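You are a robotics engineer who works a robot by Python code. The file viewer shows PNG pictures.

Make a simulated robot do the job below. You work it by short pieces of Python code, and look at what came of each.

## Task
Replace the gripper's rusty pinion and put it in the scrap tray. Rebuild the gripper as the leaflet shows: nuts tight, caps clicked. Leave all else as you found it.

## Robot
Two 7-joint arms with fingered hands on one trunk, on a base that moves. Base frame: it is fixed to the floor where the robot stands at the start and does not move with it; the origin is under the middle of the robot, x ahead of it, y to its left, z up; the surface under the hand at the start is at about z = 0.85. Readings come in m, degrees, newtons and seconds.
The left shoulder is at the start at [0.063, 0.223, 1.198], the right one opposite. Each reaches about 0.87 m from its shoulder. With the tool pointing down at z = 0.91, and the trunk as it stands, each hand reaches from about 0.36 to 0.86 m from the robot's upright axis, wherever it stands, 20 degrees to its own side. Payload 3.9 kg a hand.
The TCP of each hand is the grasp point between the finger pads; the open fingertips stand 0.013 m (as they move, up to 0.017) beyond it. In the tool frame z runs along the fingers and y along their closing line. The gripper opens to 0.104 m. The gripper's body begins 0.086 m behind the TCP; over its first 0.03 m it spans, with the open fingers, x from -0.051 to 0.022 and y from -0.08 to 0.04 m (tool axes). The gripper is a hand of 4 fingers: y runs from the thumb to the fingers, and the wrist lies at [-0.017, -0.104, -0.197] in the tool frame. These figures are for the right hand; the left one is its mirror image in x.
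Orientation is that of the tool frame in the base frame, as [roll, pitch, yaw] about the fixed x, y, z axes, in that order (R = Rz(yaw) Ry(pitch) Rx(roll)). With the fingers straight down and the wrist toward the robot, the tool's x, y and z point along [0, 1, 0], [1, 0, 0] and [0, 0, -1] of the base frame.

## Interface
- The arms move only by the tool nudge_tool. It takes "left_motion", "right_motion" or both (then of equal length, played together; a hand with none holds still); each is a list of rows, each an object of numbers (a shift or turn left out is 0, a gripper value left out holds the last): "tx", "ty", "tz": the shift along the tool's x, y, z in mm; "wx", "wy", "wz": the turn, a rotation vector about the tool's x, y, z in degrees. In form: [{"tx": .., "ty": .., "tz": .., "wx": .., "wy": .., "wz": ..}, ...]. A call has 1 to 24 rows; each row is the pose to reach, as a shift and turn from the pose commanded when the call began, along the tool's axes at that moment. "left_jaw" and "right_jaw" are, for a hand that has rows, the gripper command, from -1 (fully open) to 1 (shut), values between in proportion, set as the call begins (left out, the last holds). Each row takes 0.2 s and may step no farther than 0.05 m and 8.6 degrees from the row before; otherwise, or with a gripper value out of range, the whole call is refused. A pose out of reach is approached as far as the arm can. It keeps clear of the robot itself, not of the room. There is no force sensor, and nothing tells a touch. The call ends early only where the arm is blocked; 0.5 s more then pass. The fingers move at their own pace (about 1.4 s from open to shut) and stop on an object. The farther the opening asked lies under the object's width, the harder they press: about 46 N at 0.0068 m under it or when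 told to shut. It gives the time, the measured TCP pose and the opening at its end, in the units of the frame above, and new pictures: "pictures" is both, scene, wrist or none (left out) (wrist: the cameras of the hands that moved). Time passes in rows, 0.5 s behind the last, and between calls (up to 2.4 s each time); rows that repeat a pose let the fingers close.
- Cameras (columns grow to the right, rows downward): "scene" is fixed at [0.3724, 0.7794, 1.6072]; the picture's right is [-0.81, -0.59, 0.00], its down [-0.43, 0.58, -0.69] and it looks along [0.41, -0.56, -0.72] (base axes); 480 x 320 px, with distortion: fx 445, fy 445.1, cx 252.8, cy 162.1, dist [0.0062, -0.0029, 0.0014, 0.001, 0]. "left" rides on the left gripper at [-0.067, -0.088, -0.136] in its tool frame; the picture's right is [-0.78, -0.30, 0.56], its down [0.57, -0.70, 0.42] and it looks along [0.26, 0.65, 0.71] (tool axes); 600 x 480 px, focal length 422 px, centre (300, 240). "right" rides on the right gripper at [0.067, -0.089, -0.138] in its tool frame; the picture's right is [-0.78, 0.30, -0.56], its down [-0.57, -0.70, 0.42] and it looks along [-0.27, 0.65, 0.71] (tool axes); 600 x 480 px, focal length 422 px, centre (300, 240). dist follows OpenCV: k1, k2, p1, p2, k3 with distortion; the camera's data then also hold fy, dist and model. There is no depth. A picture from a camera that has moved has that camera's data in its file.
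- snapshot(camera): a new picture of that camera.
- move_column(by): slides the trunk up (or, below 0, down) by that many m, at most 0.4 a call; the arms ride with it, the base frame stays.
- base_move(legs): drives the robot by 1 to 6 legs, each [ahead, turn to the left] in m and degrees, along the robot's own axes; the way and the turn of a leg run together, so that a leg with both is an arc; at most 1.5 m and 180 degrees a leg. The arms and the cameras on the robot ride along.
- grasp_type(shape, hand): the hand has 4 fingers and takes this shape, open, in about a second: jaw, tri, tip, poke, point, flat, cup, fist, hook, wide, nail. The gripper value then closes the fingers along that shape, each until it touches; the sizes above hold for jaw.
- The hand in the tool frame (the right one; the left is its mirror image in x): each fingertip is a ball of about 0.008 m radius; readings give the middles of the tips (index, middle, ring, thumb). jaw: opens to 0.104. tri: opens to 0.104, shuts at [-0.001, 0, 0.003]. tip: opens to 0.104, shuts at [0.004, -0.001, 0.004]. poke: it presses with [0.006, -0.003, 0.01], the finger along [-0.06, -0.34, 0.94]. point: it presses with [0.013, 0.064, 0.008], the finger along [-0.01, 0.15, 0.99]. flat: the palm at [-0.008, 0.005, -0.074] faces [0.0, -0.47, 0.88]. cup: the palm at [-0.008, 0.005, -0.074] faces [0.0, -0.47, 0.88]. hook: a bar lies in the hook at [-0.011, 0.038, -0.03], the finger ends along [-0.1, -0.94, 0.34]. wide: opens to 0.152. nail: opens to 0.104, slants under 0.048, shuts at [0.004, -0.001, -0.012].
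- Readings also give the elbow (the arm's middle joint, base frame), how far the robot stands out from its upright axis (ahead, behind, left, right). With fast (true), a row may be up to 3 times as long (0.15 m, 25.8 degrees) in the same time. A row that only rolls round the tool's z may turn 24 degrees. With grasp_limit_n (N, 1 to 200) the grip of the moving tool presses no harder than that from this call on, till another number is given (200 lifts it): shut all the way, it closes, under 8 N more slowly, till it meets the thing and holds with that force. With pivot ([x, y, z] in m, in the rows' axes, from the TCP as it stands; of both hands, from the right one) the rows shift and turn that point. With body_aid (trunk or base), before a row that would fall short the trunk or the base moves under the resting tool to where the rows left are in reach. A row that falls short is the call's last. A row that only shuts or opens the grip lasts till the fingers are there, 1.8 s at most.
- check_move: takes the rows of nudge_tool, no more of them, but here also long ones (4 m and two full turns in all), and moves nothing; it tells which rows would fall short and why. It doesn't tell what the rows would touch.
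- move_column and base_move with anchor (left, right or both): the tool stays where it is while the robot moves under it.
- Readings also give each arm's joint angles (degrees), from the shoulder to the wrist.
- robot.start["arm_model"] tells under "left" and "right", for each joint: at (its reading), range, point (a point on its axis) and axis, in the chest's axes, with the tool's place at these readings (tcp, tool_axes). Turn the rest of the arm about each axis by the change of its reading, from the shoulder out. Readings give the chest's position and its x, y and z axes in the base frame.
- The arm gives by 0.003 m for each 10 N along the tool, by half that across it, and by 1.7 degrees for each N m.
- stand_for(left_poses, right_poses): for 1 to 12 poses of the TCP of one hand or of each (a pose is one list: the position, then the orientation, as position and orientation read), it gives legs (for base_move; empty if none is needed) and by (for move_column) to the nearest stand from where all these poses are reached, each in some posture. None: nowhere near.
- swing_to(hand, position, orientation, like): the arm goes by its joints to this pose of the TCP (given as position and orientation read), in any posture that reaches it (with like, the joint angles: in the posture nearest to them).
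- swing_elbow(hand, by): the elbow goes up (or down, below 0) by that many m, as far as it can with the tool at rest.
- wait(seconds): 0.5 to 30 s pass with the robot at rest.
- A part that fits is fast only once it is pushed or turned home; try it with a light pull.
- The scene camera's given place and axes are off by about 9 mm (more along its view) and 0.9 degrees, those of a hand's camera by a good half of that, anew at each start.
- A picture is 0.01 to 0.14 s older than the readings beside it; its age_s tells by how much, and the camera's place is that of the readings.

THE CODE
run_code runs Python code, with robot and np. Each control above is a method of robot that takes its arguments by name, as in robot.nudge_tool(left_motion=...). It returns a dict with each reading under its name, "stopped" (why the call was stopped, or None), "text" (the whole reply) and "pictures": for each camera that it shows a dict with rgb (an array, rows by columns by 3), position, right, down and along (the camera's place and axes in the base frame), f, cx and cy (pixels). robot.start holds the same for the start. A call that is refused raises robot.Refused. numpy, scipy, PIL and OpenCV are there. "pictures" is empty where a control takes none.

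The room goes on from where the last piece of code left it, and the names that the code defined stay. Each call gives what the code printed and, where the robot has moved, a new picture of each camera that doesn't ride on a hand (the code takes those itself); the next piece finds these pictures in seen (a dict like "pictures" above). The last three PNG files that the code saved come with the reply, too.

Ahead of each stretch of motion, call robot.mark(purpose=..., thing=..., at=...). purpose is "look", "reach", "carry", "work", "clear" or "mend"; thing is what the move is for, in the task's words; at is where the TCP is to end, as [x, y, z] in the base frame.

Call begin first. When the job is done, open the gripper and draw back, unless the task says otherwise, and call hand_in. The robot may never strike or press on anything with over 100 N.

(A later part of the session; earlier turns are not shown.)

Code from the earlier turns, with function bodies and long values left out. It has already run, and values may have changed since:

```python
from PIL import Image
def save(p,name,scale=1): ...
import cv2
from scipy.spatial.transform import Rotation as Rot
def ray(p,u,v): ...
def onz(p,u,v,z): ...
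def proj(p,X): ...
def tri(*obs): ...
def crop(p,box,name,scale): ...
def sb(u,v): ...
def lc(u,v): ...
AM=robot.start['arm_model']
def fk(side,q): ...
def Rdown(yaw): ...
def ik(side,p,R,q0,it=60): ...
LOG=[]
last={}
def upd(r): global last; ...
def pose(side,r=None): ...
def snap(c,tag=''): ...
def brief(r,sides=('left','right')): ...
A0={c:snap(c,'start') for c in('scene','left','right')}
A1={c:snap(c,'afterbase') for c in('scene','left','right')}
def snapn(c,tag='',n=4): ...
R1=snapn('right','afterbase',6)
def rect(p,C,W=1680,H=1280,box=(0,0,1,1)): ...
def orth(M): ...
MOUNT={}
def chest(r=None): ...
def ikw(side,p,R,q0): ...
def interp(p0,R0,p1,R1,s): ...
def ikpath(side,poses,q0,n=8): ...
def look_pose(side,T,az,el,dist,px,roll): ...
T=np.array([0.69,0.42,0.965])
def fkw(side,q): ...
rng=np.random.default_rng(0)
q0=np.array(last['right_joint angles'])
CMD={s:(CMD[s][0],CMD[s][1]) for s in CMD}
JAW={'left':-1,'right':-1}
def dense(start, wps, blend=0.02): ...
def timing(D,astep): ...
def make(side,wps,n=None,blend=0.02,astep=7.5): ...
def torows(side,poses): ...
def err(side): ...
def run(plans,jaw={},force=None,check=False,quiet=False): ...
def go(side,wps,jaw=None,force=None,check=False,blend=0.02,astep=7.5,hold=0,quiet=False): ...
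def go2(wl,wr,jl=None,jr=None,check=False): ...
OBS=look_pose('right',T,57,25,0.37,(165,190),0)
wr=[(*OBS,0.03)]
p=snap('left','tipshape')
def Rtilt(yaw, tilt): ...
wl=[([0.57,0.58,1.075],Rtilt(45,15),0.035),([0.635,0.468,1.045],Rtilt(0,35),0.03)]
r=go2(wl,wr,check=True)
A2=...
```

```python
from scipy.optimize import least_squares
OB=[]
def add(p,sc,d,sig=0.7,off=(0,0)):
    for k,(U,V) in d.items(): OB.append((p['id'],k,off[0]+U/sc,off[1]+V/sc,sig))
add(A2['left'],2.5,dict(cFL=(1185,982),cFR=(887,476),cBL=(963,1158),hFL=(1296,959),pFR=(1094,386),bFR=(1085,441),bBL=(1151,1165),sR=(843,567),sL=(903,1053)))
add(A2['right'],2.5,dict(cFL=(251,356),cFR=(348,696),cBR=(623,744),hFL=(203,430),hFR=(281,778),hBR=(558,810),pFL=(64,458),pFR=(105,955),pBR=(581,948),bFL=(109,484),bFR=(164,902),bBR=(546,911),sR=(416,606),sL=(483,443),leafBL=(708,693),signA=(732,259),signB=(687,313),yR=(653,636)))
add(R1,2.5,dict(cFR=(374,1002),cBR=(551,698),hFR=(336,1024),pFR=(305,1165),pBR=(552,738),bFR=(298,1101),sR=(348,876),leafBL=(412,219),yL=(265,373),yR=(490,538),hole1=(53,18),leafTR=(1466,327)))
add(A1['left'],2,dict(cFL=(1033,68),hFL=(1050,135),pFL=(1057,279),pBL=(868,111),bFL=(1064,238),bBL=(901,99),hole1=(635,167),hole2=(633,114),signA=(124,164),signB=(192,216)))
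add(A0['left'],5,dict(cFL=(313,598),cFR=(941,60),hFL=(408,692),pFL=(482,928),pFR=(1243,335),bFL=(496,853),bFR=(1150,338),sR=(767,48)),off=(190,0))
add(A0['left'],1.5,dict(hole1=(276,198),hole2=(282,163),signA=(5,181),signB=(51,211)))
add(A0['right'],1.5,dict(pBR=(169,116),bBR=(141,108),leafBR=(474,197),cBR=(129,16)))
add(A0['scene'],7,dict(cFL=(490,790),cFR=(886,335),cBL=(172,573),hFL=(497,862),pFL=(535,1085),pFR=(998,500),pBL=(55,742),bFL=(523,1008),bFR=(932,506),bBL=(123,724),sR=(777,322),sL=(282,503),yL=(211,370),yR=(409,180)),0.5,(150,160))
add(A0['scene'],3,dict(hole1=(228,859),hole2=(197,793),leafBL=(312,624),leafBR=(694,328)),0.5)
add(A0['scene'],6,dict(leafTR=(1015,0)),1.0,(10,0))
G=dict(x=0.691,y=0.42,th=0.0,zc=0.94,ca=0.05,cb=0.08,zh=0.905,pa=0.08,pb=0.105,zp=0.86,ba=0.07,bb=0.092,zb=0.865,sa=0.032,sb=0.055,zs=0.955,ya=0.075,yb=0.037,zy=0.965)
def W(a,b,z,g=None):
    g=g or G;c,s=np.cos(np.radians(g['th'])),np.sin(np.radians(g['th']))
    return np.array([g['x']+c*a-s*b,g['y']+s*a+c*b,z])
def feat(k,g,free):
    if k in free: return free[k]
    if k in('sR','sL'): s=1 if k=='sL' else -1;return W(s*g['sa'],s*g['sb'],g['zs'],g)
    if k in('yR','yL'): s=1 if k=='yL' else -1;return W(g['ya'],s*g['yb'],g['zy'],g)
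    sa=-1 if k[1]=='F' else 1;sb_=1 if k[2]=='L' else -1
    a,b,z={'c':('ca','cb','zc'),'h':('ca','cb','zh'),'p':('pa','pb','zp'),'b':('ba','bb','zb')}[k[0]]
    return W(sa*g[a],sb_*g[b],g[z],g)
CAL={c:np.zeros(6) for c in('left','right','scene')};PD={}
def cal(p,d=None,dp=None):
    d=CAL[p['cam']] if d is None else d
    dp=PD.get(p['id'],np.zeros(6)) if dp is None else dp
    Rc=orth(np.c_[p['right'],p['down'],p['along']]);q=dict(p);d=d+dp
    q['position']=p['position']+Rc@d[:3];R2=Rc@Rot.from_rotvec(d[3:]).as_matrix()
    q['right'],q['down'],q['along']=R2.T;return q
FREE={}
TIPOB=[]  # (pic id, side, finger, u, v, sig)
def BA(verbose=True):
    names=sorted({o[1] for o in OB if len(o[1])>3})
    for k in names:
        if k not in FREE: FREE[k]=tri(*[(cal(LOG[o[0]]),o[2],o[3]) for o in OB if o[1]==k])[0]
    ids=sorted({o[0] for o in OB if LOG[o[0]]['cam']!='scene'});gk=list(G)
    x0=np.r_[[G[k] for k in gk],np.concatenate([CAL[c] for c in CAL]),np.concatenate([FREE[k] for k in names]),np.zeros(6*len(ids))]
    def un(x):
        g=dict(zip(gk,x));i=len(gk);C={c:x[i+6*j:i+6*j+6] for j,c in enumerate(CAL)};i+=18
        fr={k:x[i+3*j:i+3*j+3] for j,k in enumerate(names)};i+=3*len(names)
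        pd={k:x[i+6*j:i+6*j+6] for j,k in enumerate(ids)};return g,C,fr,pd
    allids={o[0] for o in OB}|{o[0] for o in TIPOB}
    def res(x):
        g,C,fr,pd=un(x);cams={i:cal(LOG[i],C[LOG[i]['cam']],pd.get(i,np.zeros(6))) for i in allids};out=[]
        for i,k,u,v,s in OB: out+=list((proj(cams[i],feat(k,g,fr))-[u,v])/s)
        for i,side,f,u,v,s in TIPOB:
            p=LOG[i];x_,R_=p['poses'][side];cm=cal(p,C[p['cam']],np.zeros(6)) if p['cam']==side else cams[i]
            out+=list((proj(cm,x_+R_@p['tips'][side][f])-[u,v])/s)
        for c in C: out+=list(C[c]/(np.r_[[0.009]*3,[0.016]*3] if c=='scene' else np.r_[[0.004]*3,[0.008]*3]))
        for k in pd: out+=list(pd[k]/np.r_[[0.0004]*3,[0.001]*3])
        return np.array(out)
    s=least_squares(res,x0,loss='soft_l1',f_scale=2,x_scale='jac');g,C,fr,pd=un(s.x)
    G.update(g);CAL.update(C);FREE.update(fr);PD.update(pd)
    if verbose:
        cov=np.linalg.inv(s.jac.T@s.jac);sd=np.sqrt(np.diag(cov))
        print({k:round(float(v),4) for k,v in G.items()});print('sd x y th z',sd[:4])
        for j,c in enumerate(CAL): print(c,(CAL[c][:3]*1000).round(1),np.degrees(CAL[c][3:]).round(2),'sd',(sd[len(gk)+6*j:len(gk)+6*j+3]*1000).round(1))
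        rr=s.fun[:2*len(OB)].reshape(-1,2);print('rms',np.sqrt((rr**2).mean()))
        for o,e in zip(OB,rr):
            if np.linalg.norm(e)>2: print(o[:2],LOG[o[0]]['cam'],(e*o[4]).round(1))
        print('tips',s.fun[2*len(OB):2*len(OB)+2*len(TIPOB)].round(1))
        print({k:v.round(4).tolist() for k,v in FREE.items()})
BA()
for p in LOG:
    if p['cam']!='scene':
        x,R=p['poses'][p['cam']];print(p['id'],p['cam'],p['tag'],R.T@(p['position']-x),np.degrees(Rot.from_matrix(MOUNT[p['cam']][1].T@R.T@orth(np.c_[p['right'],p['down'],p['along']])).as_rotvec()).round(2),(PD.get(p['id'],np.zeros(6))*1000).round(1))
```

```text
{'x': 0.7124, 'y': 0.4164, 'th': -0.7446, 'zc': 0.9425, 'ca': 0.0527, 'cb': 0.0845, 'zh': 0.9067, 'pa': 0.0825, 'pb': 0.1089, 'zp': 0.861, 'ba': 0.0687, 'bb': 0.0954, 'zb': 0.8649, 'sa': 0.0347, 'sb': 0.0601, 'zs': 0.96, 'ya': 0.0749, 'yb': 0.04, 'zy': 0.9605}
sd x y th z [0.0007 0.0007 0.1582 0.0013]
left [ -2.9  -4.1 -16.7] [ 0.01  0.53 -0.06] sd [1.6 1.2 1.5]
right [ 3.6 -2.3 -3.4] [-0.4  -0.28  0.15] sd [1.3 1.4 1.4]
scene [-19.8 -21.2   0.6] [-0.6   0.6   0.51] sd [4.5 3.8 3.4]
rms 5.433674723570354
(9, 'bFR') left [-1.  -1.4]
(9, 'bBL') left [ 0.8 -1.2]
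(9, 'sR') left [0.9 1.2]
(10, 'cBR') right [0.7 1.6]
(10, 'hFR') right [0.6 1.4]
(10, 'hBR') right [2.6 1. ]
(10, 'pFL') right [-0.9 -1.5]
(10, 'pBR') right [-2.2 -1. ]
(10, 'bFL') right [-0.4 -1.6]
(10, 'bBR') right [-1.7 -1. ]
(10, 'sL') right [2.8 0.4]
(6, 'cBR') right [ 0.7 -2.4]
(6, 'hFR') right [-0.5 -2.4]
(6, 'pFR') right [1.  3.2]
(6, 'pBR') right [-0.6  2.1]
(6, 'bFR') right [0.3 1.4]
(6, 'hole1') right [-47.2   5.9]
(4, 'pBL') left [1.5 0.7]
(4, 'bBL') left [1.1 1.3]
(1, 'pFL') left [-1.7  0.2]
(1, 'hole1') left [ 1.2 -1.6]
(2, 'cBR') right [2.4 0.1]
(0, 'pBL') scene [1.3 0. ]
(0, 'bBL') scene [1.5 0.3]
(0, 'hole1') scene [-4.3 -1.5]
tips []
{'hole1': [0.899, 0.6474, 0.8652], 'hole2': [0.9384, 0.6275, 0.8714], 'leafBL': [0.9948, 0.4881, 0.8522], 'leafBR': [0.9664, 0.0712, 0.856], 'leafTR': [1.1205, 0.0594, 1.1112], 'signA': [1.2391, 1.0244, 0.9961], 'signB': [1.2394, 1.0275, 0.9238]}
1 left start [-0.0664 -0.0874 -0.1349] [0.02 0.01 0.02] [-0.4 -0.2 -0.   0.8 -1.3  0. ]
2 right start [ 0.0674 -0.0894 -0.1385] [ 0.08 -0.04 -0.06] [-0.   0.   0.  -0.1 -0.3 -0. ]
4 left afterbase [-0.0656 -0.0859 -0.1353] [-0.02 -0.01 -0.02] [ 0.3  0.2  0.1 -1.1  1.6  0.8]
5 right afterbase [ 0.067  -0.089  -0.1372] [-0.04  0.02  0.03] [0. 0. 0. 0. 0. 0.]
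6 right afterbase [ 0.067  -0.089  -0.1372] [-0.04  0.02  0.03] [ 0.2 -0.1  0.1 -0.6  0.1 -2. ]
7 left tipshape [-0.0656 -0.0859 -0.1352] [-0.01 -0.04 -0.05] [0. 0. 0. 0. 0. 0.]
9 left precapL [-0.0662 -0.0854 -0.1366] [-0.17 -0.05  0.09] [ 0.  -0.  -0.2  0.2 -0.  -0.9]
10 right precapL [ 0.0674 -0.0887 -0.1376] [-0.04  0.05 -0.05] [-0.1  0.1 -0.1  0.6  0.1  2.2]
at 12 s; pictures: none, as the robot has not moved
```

```python
OB=[(o[0],'hole2',*o[2:]) if (o[0]==6 and o[1]=='hole1') else o for o in OB];FREE={}
CAL={c:np.zeros(7) for c in('left','right','scene')};PD={};B0=np.zeros(3)
def cal(p,d=None,dp=None,b0=None):
    d=CAL[p['cam']] if d is None else d
    dp=PD.get(p['id'],np.zeros(6)) if dp is None else dp
    Rc=orth(np.c_[p['right'],p['down'],p['along']]);q=dict(p);fs=1+d[6];d=d[:6]+dp;pos=np.array(p['position'])
    if p['id'] in(1,2):
        b0=B0 if b0 is None else b0
        Rz=Rot.from_euler('z',b0[2]).as_matrix();Rc=Rz@Rc;pos=Rz@pos+[b0[0],b0[1],0]
    q['position']=pos+Rc@d[:3];R2=Rc@Rot.from_rotvec(d[3:]).as_matrix();q['f']=p['f']*fs
    if 'fy' in p:q['fy']=p['fy']*fs
    q['right'],q['down'],q['along']=R2.T;return q
def BA(verbose=True,fsig=0.01,bsig=1.0):
    global B0
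    names=sorted({o[1] for o in OB if len(o[1])>3})
    for k in names:
        if k not in FREE: FREE[k]=tri(*[(cal(LOG[o[0]]),o[2],o[3]) for o in OB if o[1]==k])[0]
    ids=sorted({o[0] for o in OB if LOG[o[0]]['cam']!='scene'});gk=list(G)
    x0=np.r_[[G[k] for k in gk],np.concatenate([CAL[c] for c in CAL]),np.concatenate([FREE[k] for k in names]),np.zeros(6*len(ids)),B0]
    def un(x):
        g=dict(zip(gk,x));i=len(gk);C={c:x[i+7*j:i+7*j+7] for j,c in enumerate(CAL)};i+=21
        fr={k:x[i+3*j:i+3*j+3] for j,k in enumerate(names)};i+=3*len(names)
        pd={k:x[i+6*j:i+6*j+6] for j,k in enumerate(ids)};return g,C,fr,pd,x[-3:]
    allids={o[0] for o in OB}|{o[0] for o in TIPOB}
    def res(x):
        g,C,fr,pd,b0=un(x);cams={i:cal(LOG[i],C[LOG[i]['cam']],pd.get(i,np.zeros(6)),b0) for i in allids};out=[]
        for i,k,u,v,s in OB: out+=list((proj(cams[i],feat(k,g,fr))-[u,v])/s)
        for i,side,f,u,v,s in TIPOB:
            p=LOG[i];x_,R_=p['poses'][side];cm=cal(p,C[p['cam']],np.zeros(6),np.zeros(3)) if p['cam']==side else cams[i]
            out+=list((proj(cm,x_+R_@p['tips'][side][f])-[u,v])/s)
        for c in C: out+=list(C[c]/(np.r_[[0.007]*3,[0.012]*3,fsig] if c=='scene' else np.r_[[0.004]*3,[0.007]*3,fsig]))
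        for k in pd: out+=list(pd[k]/np.r_[[0.0005]*3,[0.001]*3])
        out+=list(b0/np.array([0.01,0.01,0.015])/bsig)
        return np.array(out)
    s=least_squares(res,x0,loss='soft_l1',f_scale=2,x_scale='jac');g,C,fr,pd,B0=un(s.x)
    G.update(g);CAL.update(C);FREE.update(fr);PD.update(pd)
    if verbose:
        cov=np.linalg.inv(s.jac.T@s.jac);sd=np.sqrt(np.diag(cov))
        print({k:round(float(v),4) for k,v in G.items()});print('sd x y th z',sd[:4],'B0',B0,'cost',s.cost)
        for j,c in enumerate(CAL): print(c,(CAL[c][:3]*1000).round(1),np.degrees(CAL[c][3:6]).round(2),'f',CAL[c][6].round(4),'sd',(sd[len(gk)+7*j:len(gk)+7*j+7]*1000).round(1))
        rr=s.fun[:2*len(OB)].reshape(-1,2);print('rms',np.sqrt((rr**2).mean()))
        for o,e in zip(OB,rr):
            if np.linalg.norm(e)>2: print(o[:2],LOG[o[0]]['cam'],(e*o[4]).round(1))
        print('tips',s.fun[2*len(OB):2*len(OB)+2*len(TIPOB)].round(1))
        print({k:v.round(4).tolist() for k,v in FREE.items()})
BA(fsig=1e-4)
BA(fsig=0.03)
```

```text
{'x': 0.7116, 'y': 0.4173, 'th': -0.5611, 'zc': 0.9398, 'ca': 0.0523, 'cb': 0.0838, 'zh': 0.9043, 'pa': 0.082, 'pb': 0.108, 'zp': 0.859, 'ba': 0.0681, 'bb': 0.0946, 'zb': 0.8629, 'sa': 0.0342, 'sb': 0.0596, 'zs': 0.9571, 'ya': 0.0749, 'yb': 0.0396, 'zy': 0.9575}
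sd x y th z [0.0008 0.0008 0.18   0.0017] B0 [0.0023 0.0019 0.0001] cost 117.83258524964336
left [  1.1  -4.4 -13.9] [-0.17  0.43 -0.15] f -0.0 sd [2.  1.2 2.1 3.1 2.6 2.4 0.1]
right [ 0.5 -0.9  0.5] [-0.36 -0.36  0.18] f -0.0 sd [1.8 1.4 2.1 3.1 2.8 2.5 0.1]
scene [-20.9 -14.7   8.9] [-0.41  0.61  0.22] f 0.0 sd [4.1 3.7 4.7 3.9 4.9 3.1 0.1]
rms 1.2258062916248553
(9, 'pFR') left [-0.2 -1.5]
(9, 'bFR') left [-0.8 -1.5]
(9, 'bBL') left [ 0.8 -1.2]
(9, 'sR') left [0.9 1.3]
(10, 'cBR') right [0.7 1.4]
(10, 'hFR') right [0.7 1.4]
(10, 'hBR') right [2.7 0.8]
(10, 'pFL') right [-1.2 -1.4]
(10, 'pBR') right [-2.  -1.2]
(10, 'bFL') right [-0.6 -1.6]
(10, 'bBR') right [-1.6 -1.3]
(10, 'sL') right [2.5 0.3]
(6, 'cBR') right [ 0.5 -2.4]
(6, 'hFR') right [-0.4 -1.9]
(6, 'pFR') right [1.3 3.7]
(6, 'pBR') right [-0.7  2. ]
(6, 'bFR') right [0.5 1.9]
(4, 'pBL') left [1.5 0.5]
(4, 'bBL') left [1. 1.]
(2, 'pBR') right [-1.6  0.1]
(2, 'cBR') right [1.8 0.2]
(0, 'pBL') scene [ 1.  -0.1]
(0, 'bBL') scene [1.2 0.1]
tips []
{'hole1': [0.8809, 0.6459, 0.871], 'hole2': [0.9326, 0.6278, 0.8712], 'leafBL': [0.9915, 0.4887, 0.8503], 'leafBR': [0.9649, 0.0751, 0.8538], 'leafTR': [1.1223, 0.0596, 1.1052], 'signA': [1.2351, 1.0242, 0.9926], 'signB': [1.2354, 1.0274, 0.9205]}
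{'x': 0.7117, 'y': 0.4173, 'th': -0.5253, 'zc': 0.94, 'ca': 0.0523, 'cb': 0.0839, 'zh': 0.9044, 'pa': 0.082, 'pb': 0.1081, 'zp': 0.8592, 'ba': 0.0682, 'bb': 0.0947, 'zb': 0.863, 'sa': 0.0342, 'sb': 0.0597, 'zs': 0.9573, 'ya': 0.0749, 'yb': 0.0396, 'zy': 0.9576}
sd x y th z [0.0009 0.0008 0.1859 0.0019] B0 [ 0.0023  0.002  -0.0005] cost 115.96918452819028
left [  1.3  -4.5 -12.5] [-0.22  0.37 -0.18] f -0.0058 sd [2.1 1.2 2.6 3.4 2.7 2.5 5.4]
right [ 0.3 -0.9  2.9] [-0.35 -0.29  0.17] f -0.0086 sd [1.9 1.5 2.6 3.3 3.1 2.5 6.4]
scene [-20.1 -13.5   3. ] [-0.31  0.55  0.23] f 0.0064 sd [ 4.2  3.7  6.6  4.1  5.   3.2 10.1]
rms 1.225400161714033
(9, 'pFR') left [-0.3 -1.5]
(9, 'bFR') left [-0.9 -1.5]
(9, 'bBL') left [ 0.7 -1.4]
(9, 'sR') left [0.9 1.2]
(10, 'cBR') right [0.8 1.3]
(10, 'hFR') right [0.7 1.5]
(10, 'hBR') right [2.7 0.7]
(10, 'pFL') right [-1.  -1.4]
(10, 'pBR') right [-2.  -1.6]
(10, 'bFL') right [-0.4 -1.6]
(10, 'bBR') right [-1.5 -1.5]
(10, 'sL') right [2.6 0.3]
(6, 'cBR') right [ 0.5 -2.6]
(6, 'hFR') right [-0.4 -1.9]
(6, 'pFR') right [1.4 3.6]
(6, 'pBR') right [-0.7  1.7]
(6, 'bFR') right [0.6 1.8]
(4, 'pBL') left [1.4 0.6]
(4, 'bBL') left [0.9 1.2]
(2, 'pBR') right [-1.5  0.2]
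(2, 'cBR') right [1.7 0.2]
(0, 'bBL') scene [1.2 0.2]
tips []
{'hole1': [0.8806, 0.6461, 0.8718], 'hole2': [0.9324, 0.6279, 0.872], 'leafBL': [0.9919, 0.4888, 0.8506], 'leafBR': [0.9657, 0.0746, 0.8543], 'leafTR': [1.1206, 0.0602, 1.1074], 'signA': [1.2353, 1.0255, 0.9947], 'signB': [1.2358, 1.0289, 0.9225]}
at 12 s; pictures: none, as the robot has not moved
```

```python
G.update(px=G['x'],py=G['y'],pth=0.0)
def feat(k,g,free):
    if k in free: return free[k]
    if k in('sR','sL'): s=1 if k=='sL' else -1;return W(s*g['sa'],s*g['sb'],g['zs'],g)
    if k in('yR','yL'): s=1 if k=='yL' else -1;return W(g['ya'],s*g['yb'],g['zy'],g)
    sa=-1 if k[1]=='F' else 1;sb_=1 if k[2]=='L' else -1
    a,b,z={'c':('ca','cb','zc'),'h':('ca','cb','zh'),'p':('pa','pb','zp'),'b':('ba','bb','zb')}[k[0]]
    gg=dict(x=g['px'],y=g['py'],th=g['pth']) if k[0] in 'pb' else g
    return W(sa*g[a],sb_*g[b],g[z],gg)
BA(fsig=1e-4)
def view(p,c,half,name,scale=None,lines=(),pts=(),circ=(),gain=None,rot=0,ret=False):
    # crop about pixel c (or 3D point), overlay 3D polylines / points / balls
    q=cal(p)
    if len(c)==3: c=proj(q,c)
    hw,hh=half if hasattr(half,'__len__') else (half,half)
    x0,y0=int(round(c[0]-hw)),int(round(c[1]-hh));scale=scale or int(1000/(2*max(hw,hh)))
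    im=np.array(Image.fromarray(p['rgb']).crop((x0,y0,x0+2*hw,y0+2*hh)).resize((2*hw*scale,2*hh*scale),Image.BICUBIC))
    if gain: im=(255*(im/255.)**gain).astype(np.uint8)
    f=lambda X:((proj(q,X).T-[x0,y0])*scale-.5)
    for ln in lines:
        col=(0,255,0)
        if isinstance(ln,tuple): ln,col=ln
        cv2.polylines(im,[(f(np.array(ln))*16).astype(np.int32)],False,col,1,cv2.LINE_AA,4)
    for X in pts: cv2.drawMarker(im,tuple(int(round(v)) for v in f(X)),(255,0,255),cv2.MARKER_CROSS,12,1)
    for X,rad in circ:
        a=np.linspace(0,2*np.pi,40);d=X-q['position'];d/=np.linalg.norm(d);e1=np.cross(d,[0,0,1.]);e1/=np.linalg.norm(e1);e2=np.cross(d,e1)
        cv2.polylines(im,[(f(X+rad*(np.outer(np.cos(a),e1)+np.outer(np.sin(a),e2)))*16).astype(np.int32)],False,(0,255,255),1,cv2.LINE_AA,4)
    print(name,'id',p['id'],'off',(x0,y0),'scale',scale)
    if ret: return im
    Image.fromarray(im).save(name)
def tipsw(p,side,idx=(0,3)):
    x,R=p['poses'][side];return [(x+R@p['tips'][side][i],0.008) for i in idx]
keys=['sR','sL','yR','yL']+[a+b+c for a in 'chpb' for b in 'FB' for c in 'LR']
pts=[feat(k,G,FREE) for k in keys]
view(A2['left'],(370,300),(170,170),'a.png',4,pts=pts,circ=tipsw(A2['left'],'left',(0,1,2,3)),gain=0.7)
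view(A2['right'],(160,200),(140,200),'b.png',4,pts=pts,circ=tipsw(A2['right'],'left'),gain=0.7)
view(A2['left'],(180,90),(110,90),'c.png',5,circ=tipsw(A2['left'],'right',(0,1,2,3)),gain=0.7)
```

```text
{'x': 0.7104, 'y': 0.4173, 'th': -0.5545, 'zc': 0.9406, 'ca': 0.0516, 'cb': 0.0842, 'zh': 0.905, 'pa': 0.0836, 'pb': 0.1081, 'zp': 0.8571, 'ba': 0.0697, 'bb': 0.0945, 'zb': 0.8609, 'sa': 0.0337, 'sb': 0.0597, 'zs': 0.9577, 'ya': 0.076, 'yb': 0.0397, 'zy': 0.9582, 'px': 0.7152, 'py': 0.4173, 'pth': -0.5564}
sd x y th z [0.0007 0.0007 0.1759 0.0016] B0 [0.0026 0.001  0.0005] cost 35.214000789617
left [  2.9  -4.7 -14.2] [-0.18  0.08  0.03] f -0.0 sd [1.9 1.1 2.  2.9 2.4 2.2 0.1]
right [-1.3  0.7 -0.9] [-0.01  0.04  0.02] f -0.0 sd [1.8 1.4 2.1 2.7 2.7 2.2 0.1]
scene [-11.2  -8.5   8.5] [ 0.   -0.04  0.59] f 0.0 sd [3.6 3.4 4.7 3.7 4.4 3.  0.1]
rms 0.5730283881377606
(6, 'pFR') right [1.1 1.9]
tips []
{'hole1': [0.8821, 0.6464, 0.8724], 'hole2': [0.9338, 0.6284, 0.8724], 'leafBL': [0.9935, 0.4892, 0.8525], 'leafBR': [0.9691, 0.0742, 0.8555], 'leafTR': [1.1206, 0.0614, 1.1108], 'signA': [1.2341, 1.0236, 0.9982], 'signB': [1.2358, 1.0279, 0.9259]}
a.png id 9 off (200, 130) scale 4
b.png id 10 off (20, 0) scale 4
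c.png id 9 off (70, 0) scale 5
at 12 s; pictures: a.png, b.png, c.png
```

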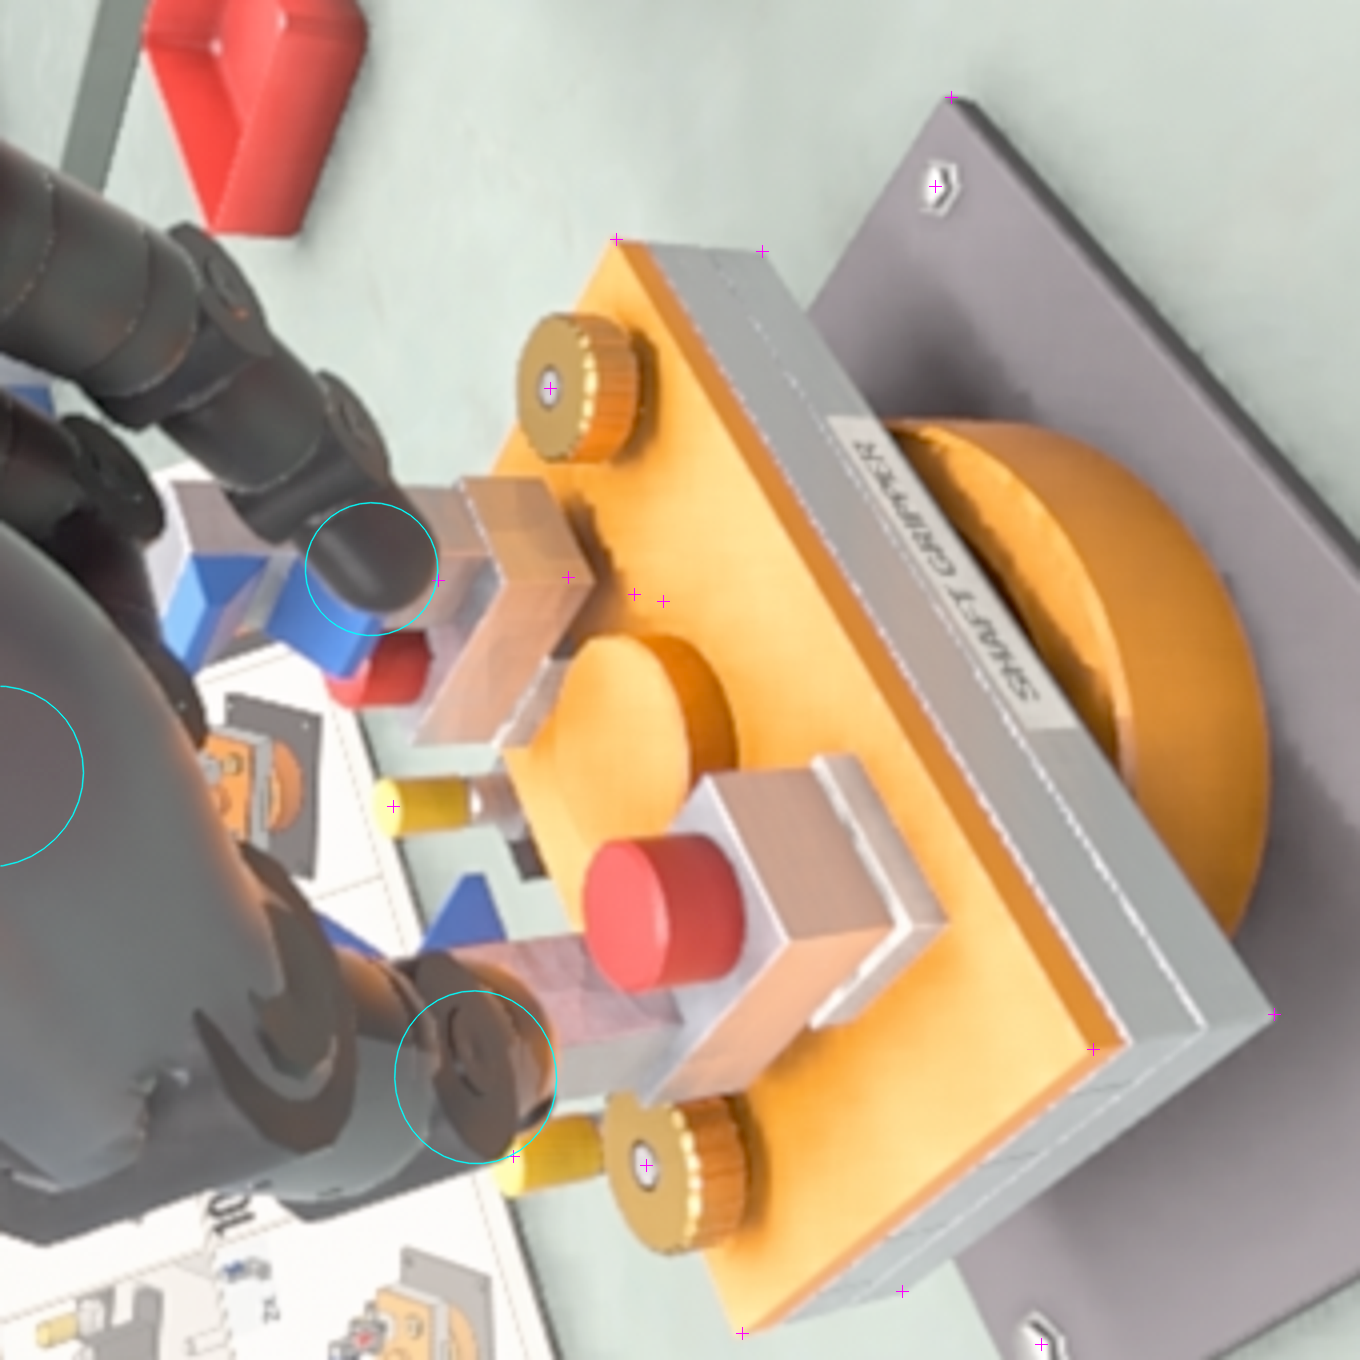

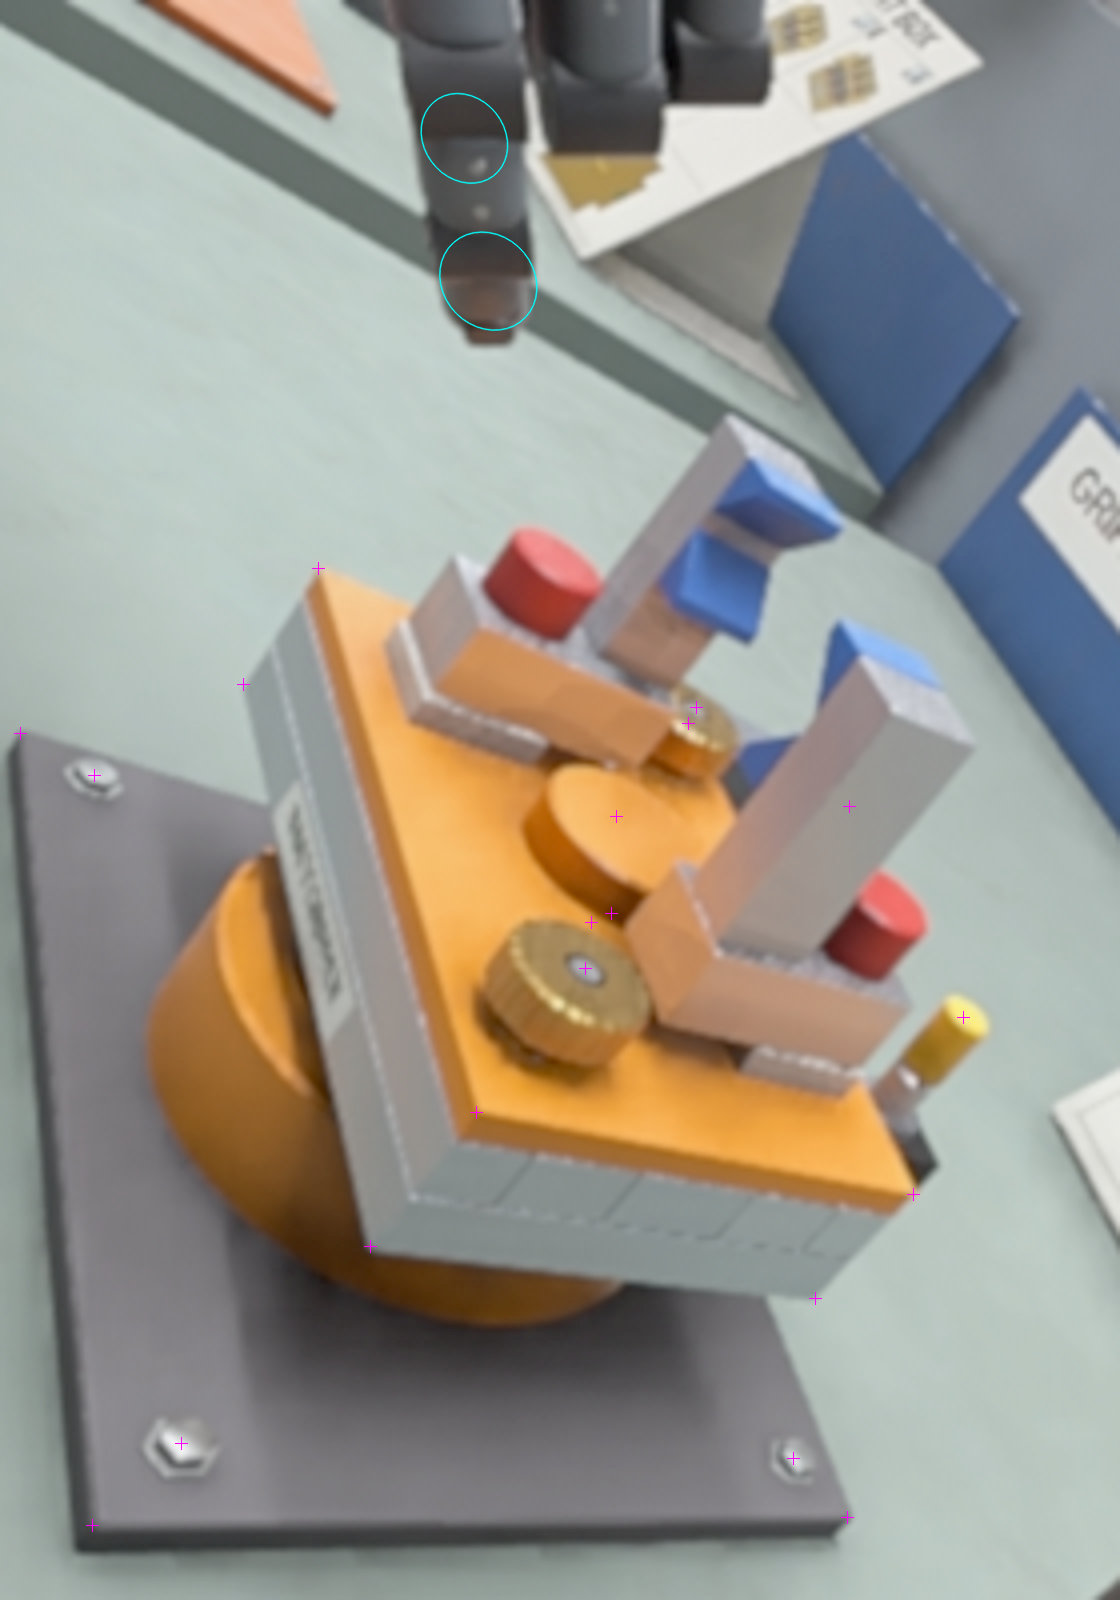

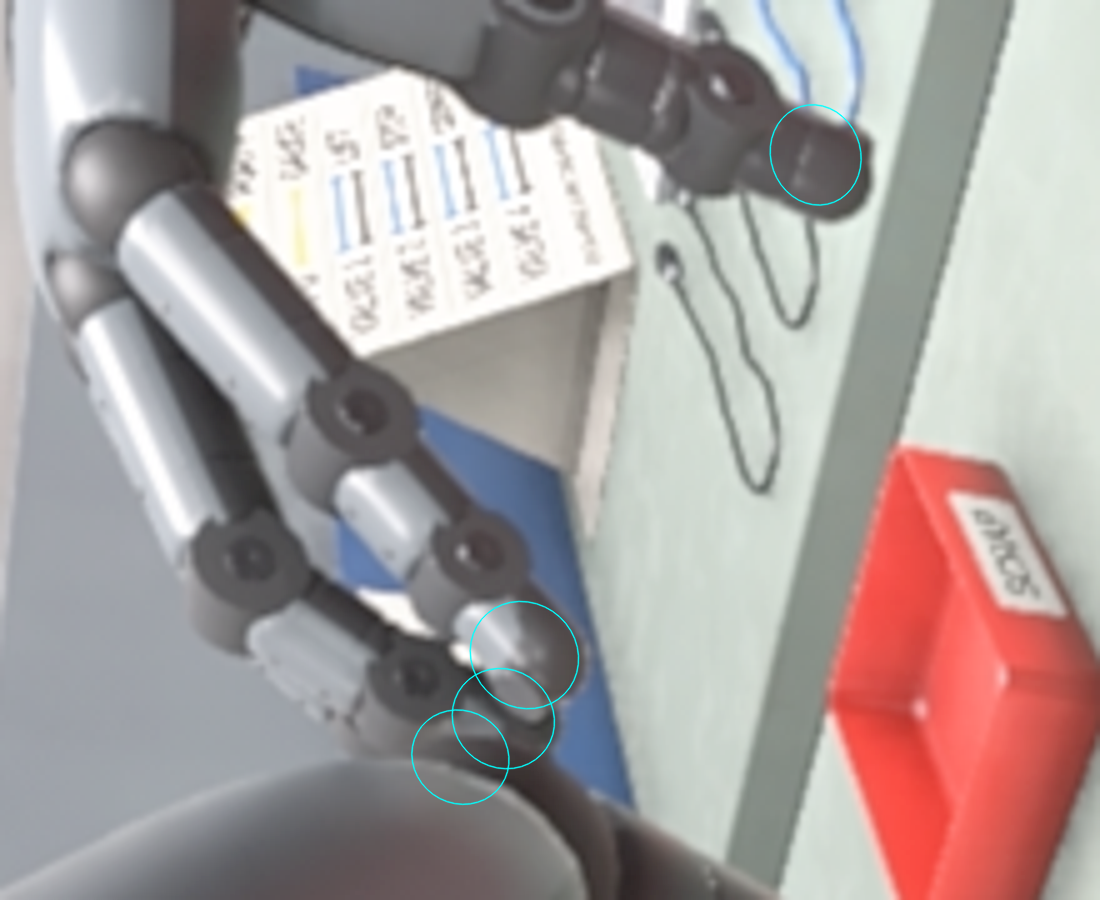

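```python
TIPOB=[(9,'left',0,200+380/4,130+556/4,3),(10,'left',0,20+487/4,283/4,1.5),(9,'right',3,70+823/5,166/5,2),(9,'right',0,70+529/5,655/5,2)]
BA(fsig=1e-4)
def loc(X):
    c,s=np.cos(np.radians(G['th'])),np.sin(np.radians(G['th']));d=X-[G['x'],G['y'],G['zc']]
    return (np.array([c*d[0]+s*d[1],-s*d[0]+c*d[1],d[2]])*1000).round(1)
l9=lambda U,V:(cal(LOG[9]),200+U/4,130+V/4);r10=lambda U,V:(cal(LOG[10]),20+U/4,V/4);r6=lambda U,V:(cal(LOG[6]),U/2.5,V/2.5)
s0=lambda U,V:(cal(LOG[0]),150+U/7,160+V/7)
M={'capLtop':[l9(625,915),r10(557,562),s0(500,520)],'footFLtop':[l9(790,938),r10(458,557)],'footFRtop':[l9(708,775),r10(478,630)],'footFRbot':[l9(815,765),r10(437,690)],
'spFLbot':[l9(947,918),r10(386,645)],'spFRbot':[l9(855,755),r10(410,720)],'spFLtop':[l9(912,925),r10(403,622)],
'RfootFRtop':[l9(462,480),r10(716,950)],'RfootFLtop':[l9(505,583),r10(682,862)],'RfootFRbot':[l9(548,478),r10(664,1020),r6(385,803)],'RfootFLbot':[l9(595,580),r10(625,935),r6(297,752)],
'RpostFRtop':[r10(890,708),r6(478,699),l9(175,483)],'RpostBRtop':[r10(975,743),r6(525,630)],'RpostFLtop':[r10(860,658),r6(413,655),l9(192,555)],'RpadFLtop':[r10(840,622),r6(362,625),l9(165,625)],
'LpostFRtop':[r10(752,458),r6(85,413)],'LpostFLtop':[r10(731,416),r6(5,357)],'capRtop':[r10(893,900),s0(549,190)],'boss':[r6(211,651),s0(545,420),r10(620,823)]}
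for k,o in M.items():
    X,e=tri(*o);print(k,loc(X),X,e)
```

```text
{'x': 0.7106, 'y': 0.4173, 'th': -0.5768, 'zc': 0.941, 'ca': 0.0517, 'cb': 0.0843, 'zh': 0.9054, 'pa': 0.0837, 'pb': 0.1083, 'zp': 0.8574, 'ba': 0.0698, 'bb': 0.0946, 'zb': 0.8612, 'sa': 0.0338, 'sb': 0.0599, 'zs': 0.9581, 'ya': 0.0762, 'yb': 0.0398, 'zy': 0.9587, 'px': 0.7154, 'py': 0.4173, 'pth': -0.5758}
sd x y th z [0.0006 0.0006 0.1587 0.0007] B0 [0.0023 0.0007 0.0004] cost 36.183559796078136
left [  2.3  -4.2 -14.9] [-0.13  0.07  0.01] f -0.0 sd [1.  1.  1.  2.7 2.3 1.9 0.1]
right [-0.8  0.5 -1.6] [-0.    0.06  0.04] f -0.0 sd [1.  1.  1.1 2.6 2.6 2.  0.1]
scene [-11.4  -8.9   6.9] [ 0.02 -0.02  0.61] f 0.0 sd [3.6 3.2 2.8 3.7 4.3 2.8 0.1]
rms 0.5764078372659175
(6, 'pFR') right [1.1 1.9]
tips [-0.1  0.9 -0.   0.2 -0.3 -0.8  0.1  0.2]
{'hole1': [0.8826, 0.6468, 0.8729], 'hole2': [0.9344, 0.6286, 0.8729], 'leafBL': [0.9942, 0.4892, 0.8528], 'leafBR': [0.9695, 0.0734, 0.856], 'leafTR': [1.1213, 0.0606, 1.1117], 'signA': [1.2355, 1.0247, 0.999], 'signB': [1.2371, 1.0289, 0.9266]}
capLtop [-26.7  44.7  43.5] [0.6843 0.4623 0.9846] [0.0003, 0.0005, 0.0003]
footFLtop [-39.6  57.6  28.7] [0.6716 0.4753 0.9697] [0.0002, 0.0002]
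footFRtop [-40.   30.3  28.3] [0.6709 0.448  0.9694] [0.0007, 0.0007]
footFRbot [-40.4  30.9  10.2] [0.6705 0.4486 0.9512] [0.0006, 0.0006]
spFLbot [-41.3  58.6   1.5] [0.6699 0.4763 0.9425] [0.0001, 0.0001]
spFRbot [-41.5  30.2   1.9] [0.6694 0.4479 0.9429] [0.0001, 0.0001]
spFLtop [-41.   58.9   8.2] [0.6702 0.4766 0.9493] [0.0002, 0.0002]
RfootFRtop [-10.9 -57.6  27.9] [0.6991 0.3598 0.9689] [0.0001, 0.0001]
RfootFLtop [-10.3 -31.8  28.1] [0.6999 0.3856 0.9692] [0.0002, 0.0002]
RfootFRbot [-10.3 -58.3   8.6] [0.6997 0.3591 0.9496] [0.0007, 0.0003, 0.0006]
RfootFLbot [-10.3 -32.3   7.8] [0.6999 0.3851 0.9489] [0.0003, 0.0003, 0.0001]
RpostFRtop [-12.7 -54.7  87.2] [0.6973 0.3627 1.0283] [0.0002, 0.0002, 0.0002]
RpostBRtop [  7.7 -55.3  88.5] [0.7177 0.3619 1.0296] [0.0001, 0.0001]
RpostFLtop [-12.3 -38.5  87.2] [0.6979 0.3789 1.0282] [0.0003, 0.0003, 0.0005]
RpadFLtop [-12.2 -26.5  90.3] [0.6981 0.3909 1.0313] [0.0031, 0.0027, 0.0052]
LpostFRtop [-8.6 37.8 87.3] [0.7023 0.4552 1.0283] [0.0003, 0.0003]
LpostFLtop [-9.  53.8 88.4] [0.7021 0.4712 1.0294] [0.0003, 0.0003]
capRtop [ 29.  -43.8  43.5] [0.7391 0.3732 0.9845] [0.0004, 0.0004]
boss [-3.3 -0.1 13.8] [0.7073 0.4172 0.9548] [0.0008, 0.0012, 0.0019]
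at 12 s; pictures: none, as the robot has not moved
```

```python
def A(a,b,z): return W(a/1000,b/1000,G['zc']+z/1000)
def boxw(c,ha,hb,z0,z1,th=None,R=None):
    th=np.radians(G['th'] if th is None else th);Rz=Rot.from_euler('z',th).as_matrix() if R is None else R
    q=[np.array(c)+Rz@np.array([sa*ha,sb*hb,z])/1000 for z in(z0,z1) for sa,sb in((-1,-1),(1,-1),(1,1),(-1,1))]
    return [q[:4]+[q[0]],q[4:]+[q[4]]]+[[q[i],q[i+4]] for i in range(4)]
def box(a0,a1,b0,b1,z0,z1): return boxw(A((a0+a1)/2,(b0+b1)/2,0),abs(a1-a0)/2,abs(b1-b0)/2,z0,z1)
def ring(c,r,R=np.eye(3)):
    t=np.linspace(0,2*np.pi,48);return np.array(c)+(np.c_[np.cos(t),np.sin(t),0*t]*r/1000)@R.T
def cylw(c,r,z0,z1,R=np.eye(3)): return [ring(np.array(c)+R@[0,0,z/1000],r,R) for z in(z0,z1)]
def cyl(a,b,r,z0,z1): return cylw(A(a,b,0),r,z0,z1)
def model():
    o=[]
    for s in(1,-1):
        o+=cyl(-27*s,44.5*s,9.5,29,43.5)+box(-40*s,11*s,31.5*s,57.5*s,8,28)+box(-41*s,-13*s,30.5*s,58.5*s,0.5,8)+box(-10*s,10*s,38*s,54*s,28,88)+cyl(33.8*s,59.9*s,13,4,16)
    return o+cyl(0,0,20,0,12)
view(LOG[9],A(-20,30,20),110,'a.png',5,lines=model(),gain=0.8)
view(LOG[10],A(-10,0,35),100,'b.png',6,lines=model(),gain=0.8)
view(LOG[6],(110,270),(110,150),'c.png',4,lines=model(),gain=0.8)
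```

```text
a.png id 9 off (265, 230) scale 5
b.png id 10 off (84, 85) scale 6
c.png id 6 off (0, 120) scale 4
at 12 s; pictures: a.png, b.png, c.png
```

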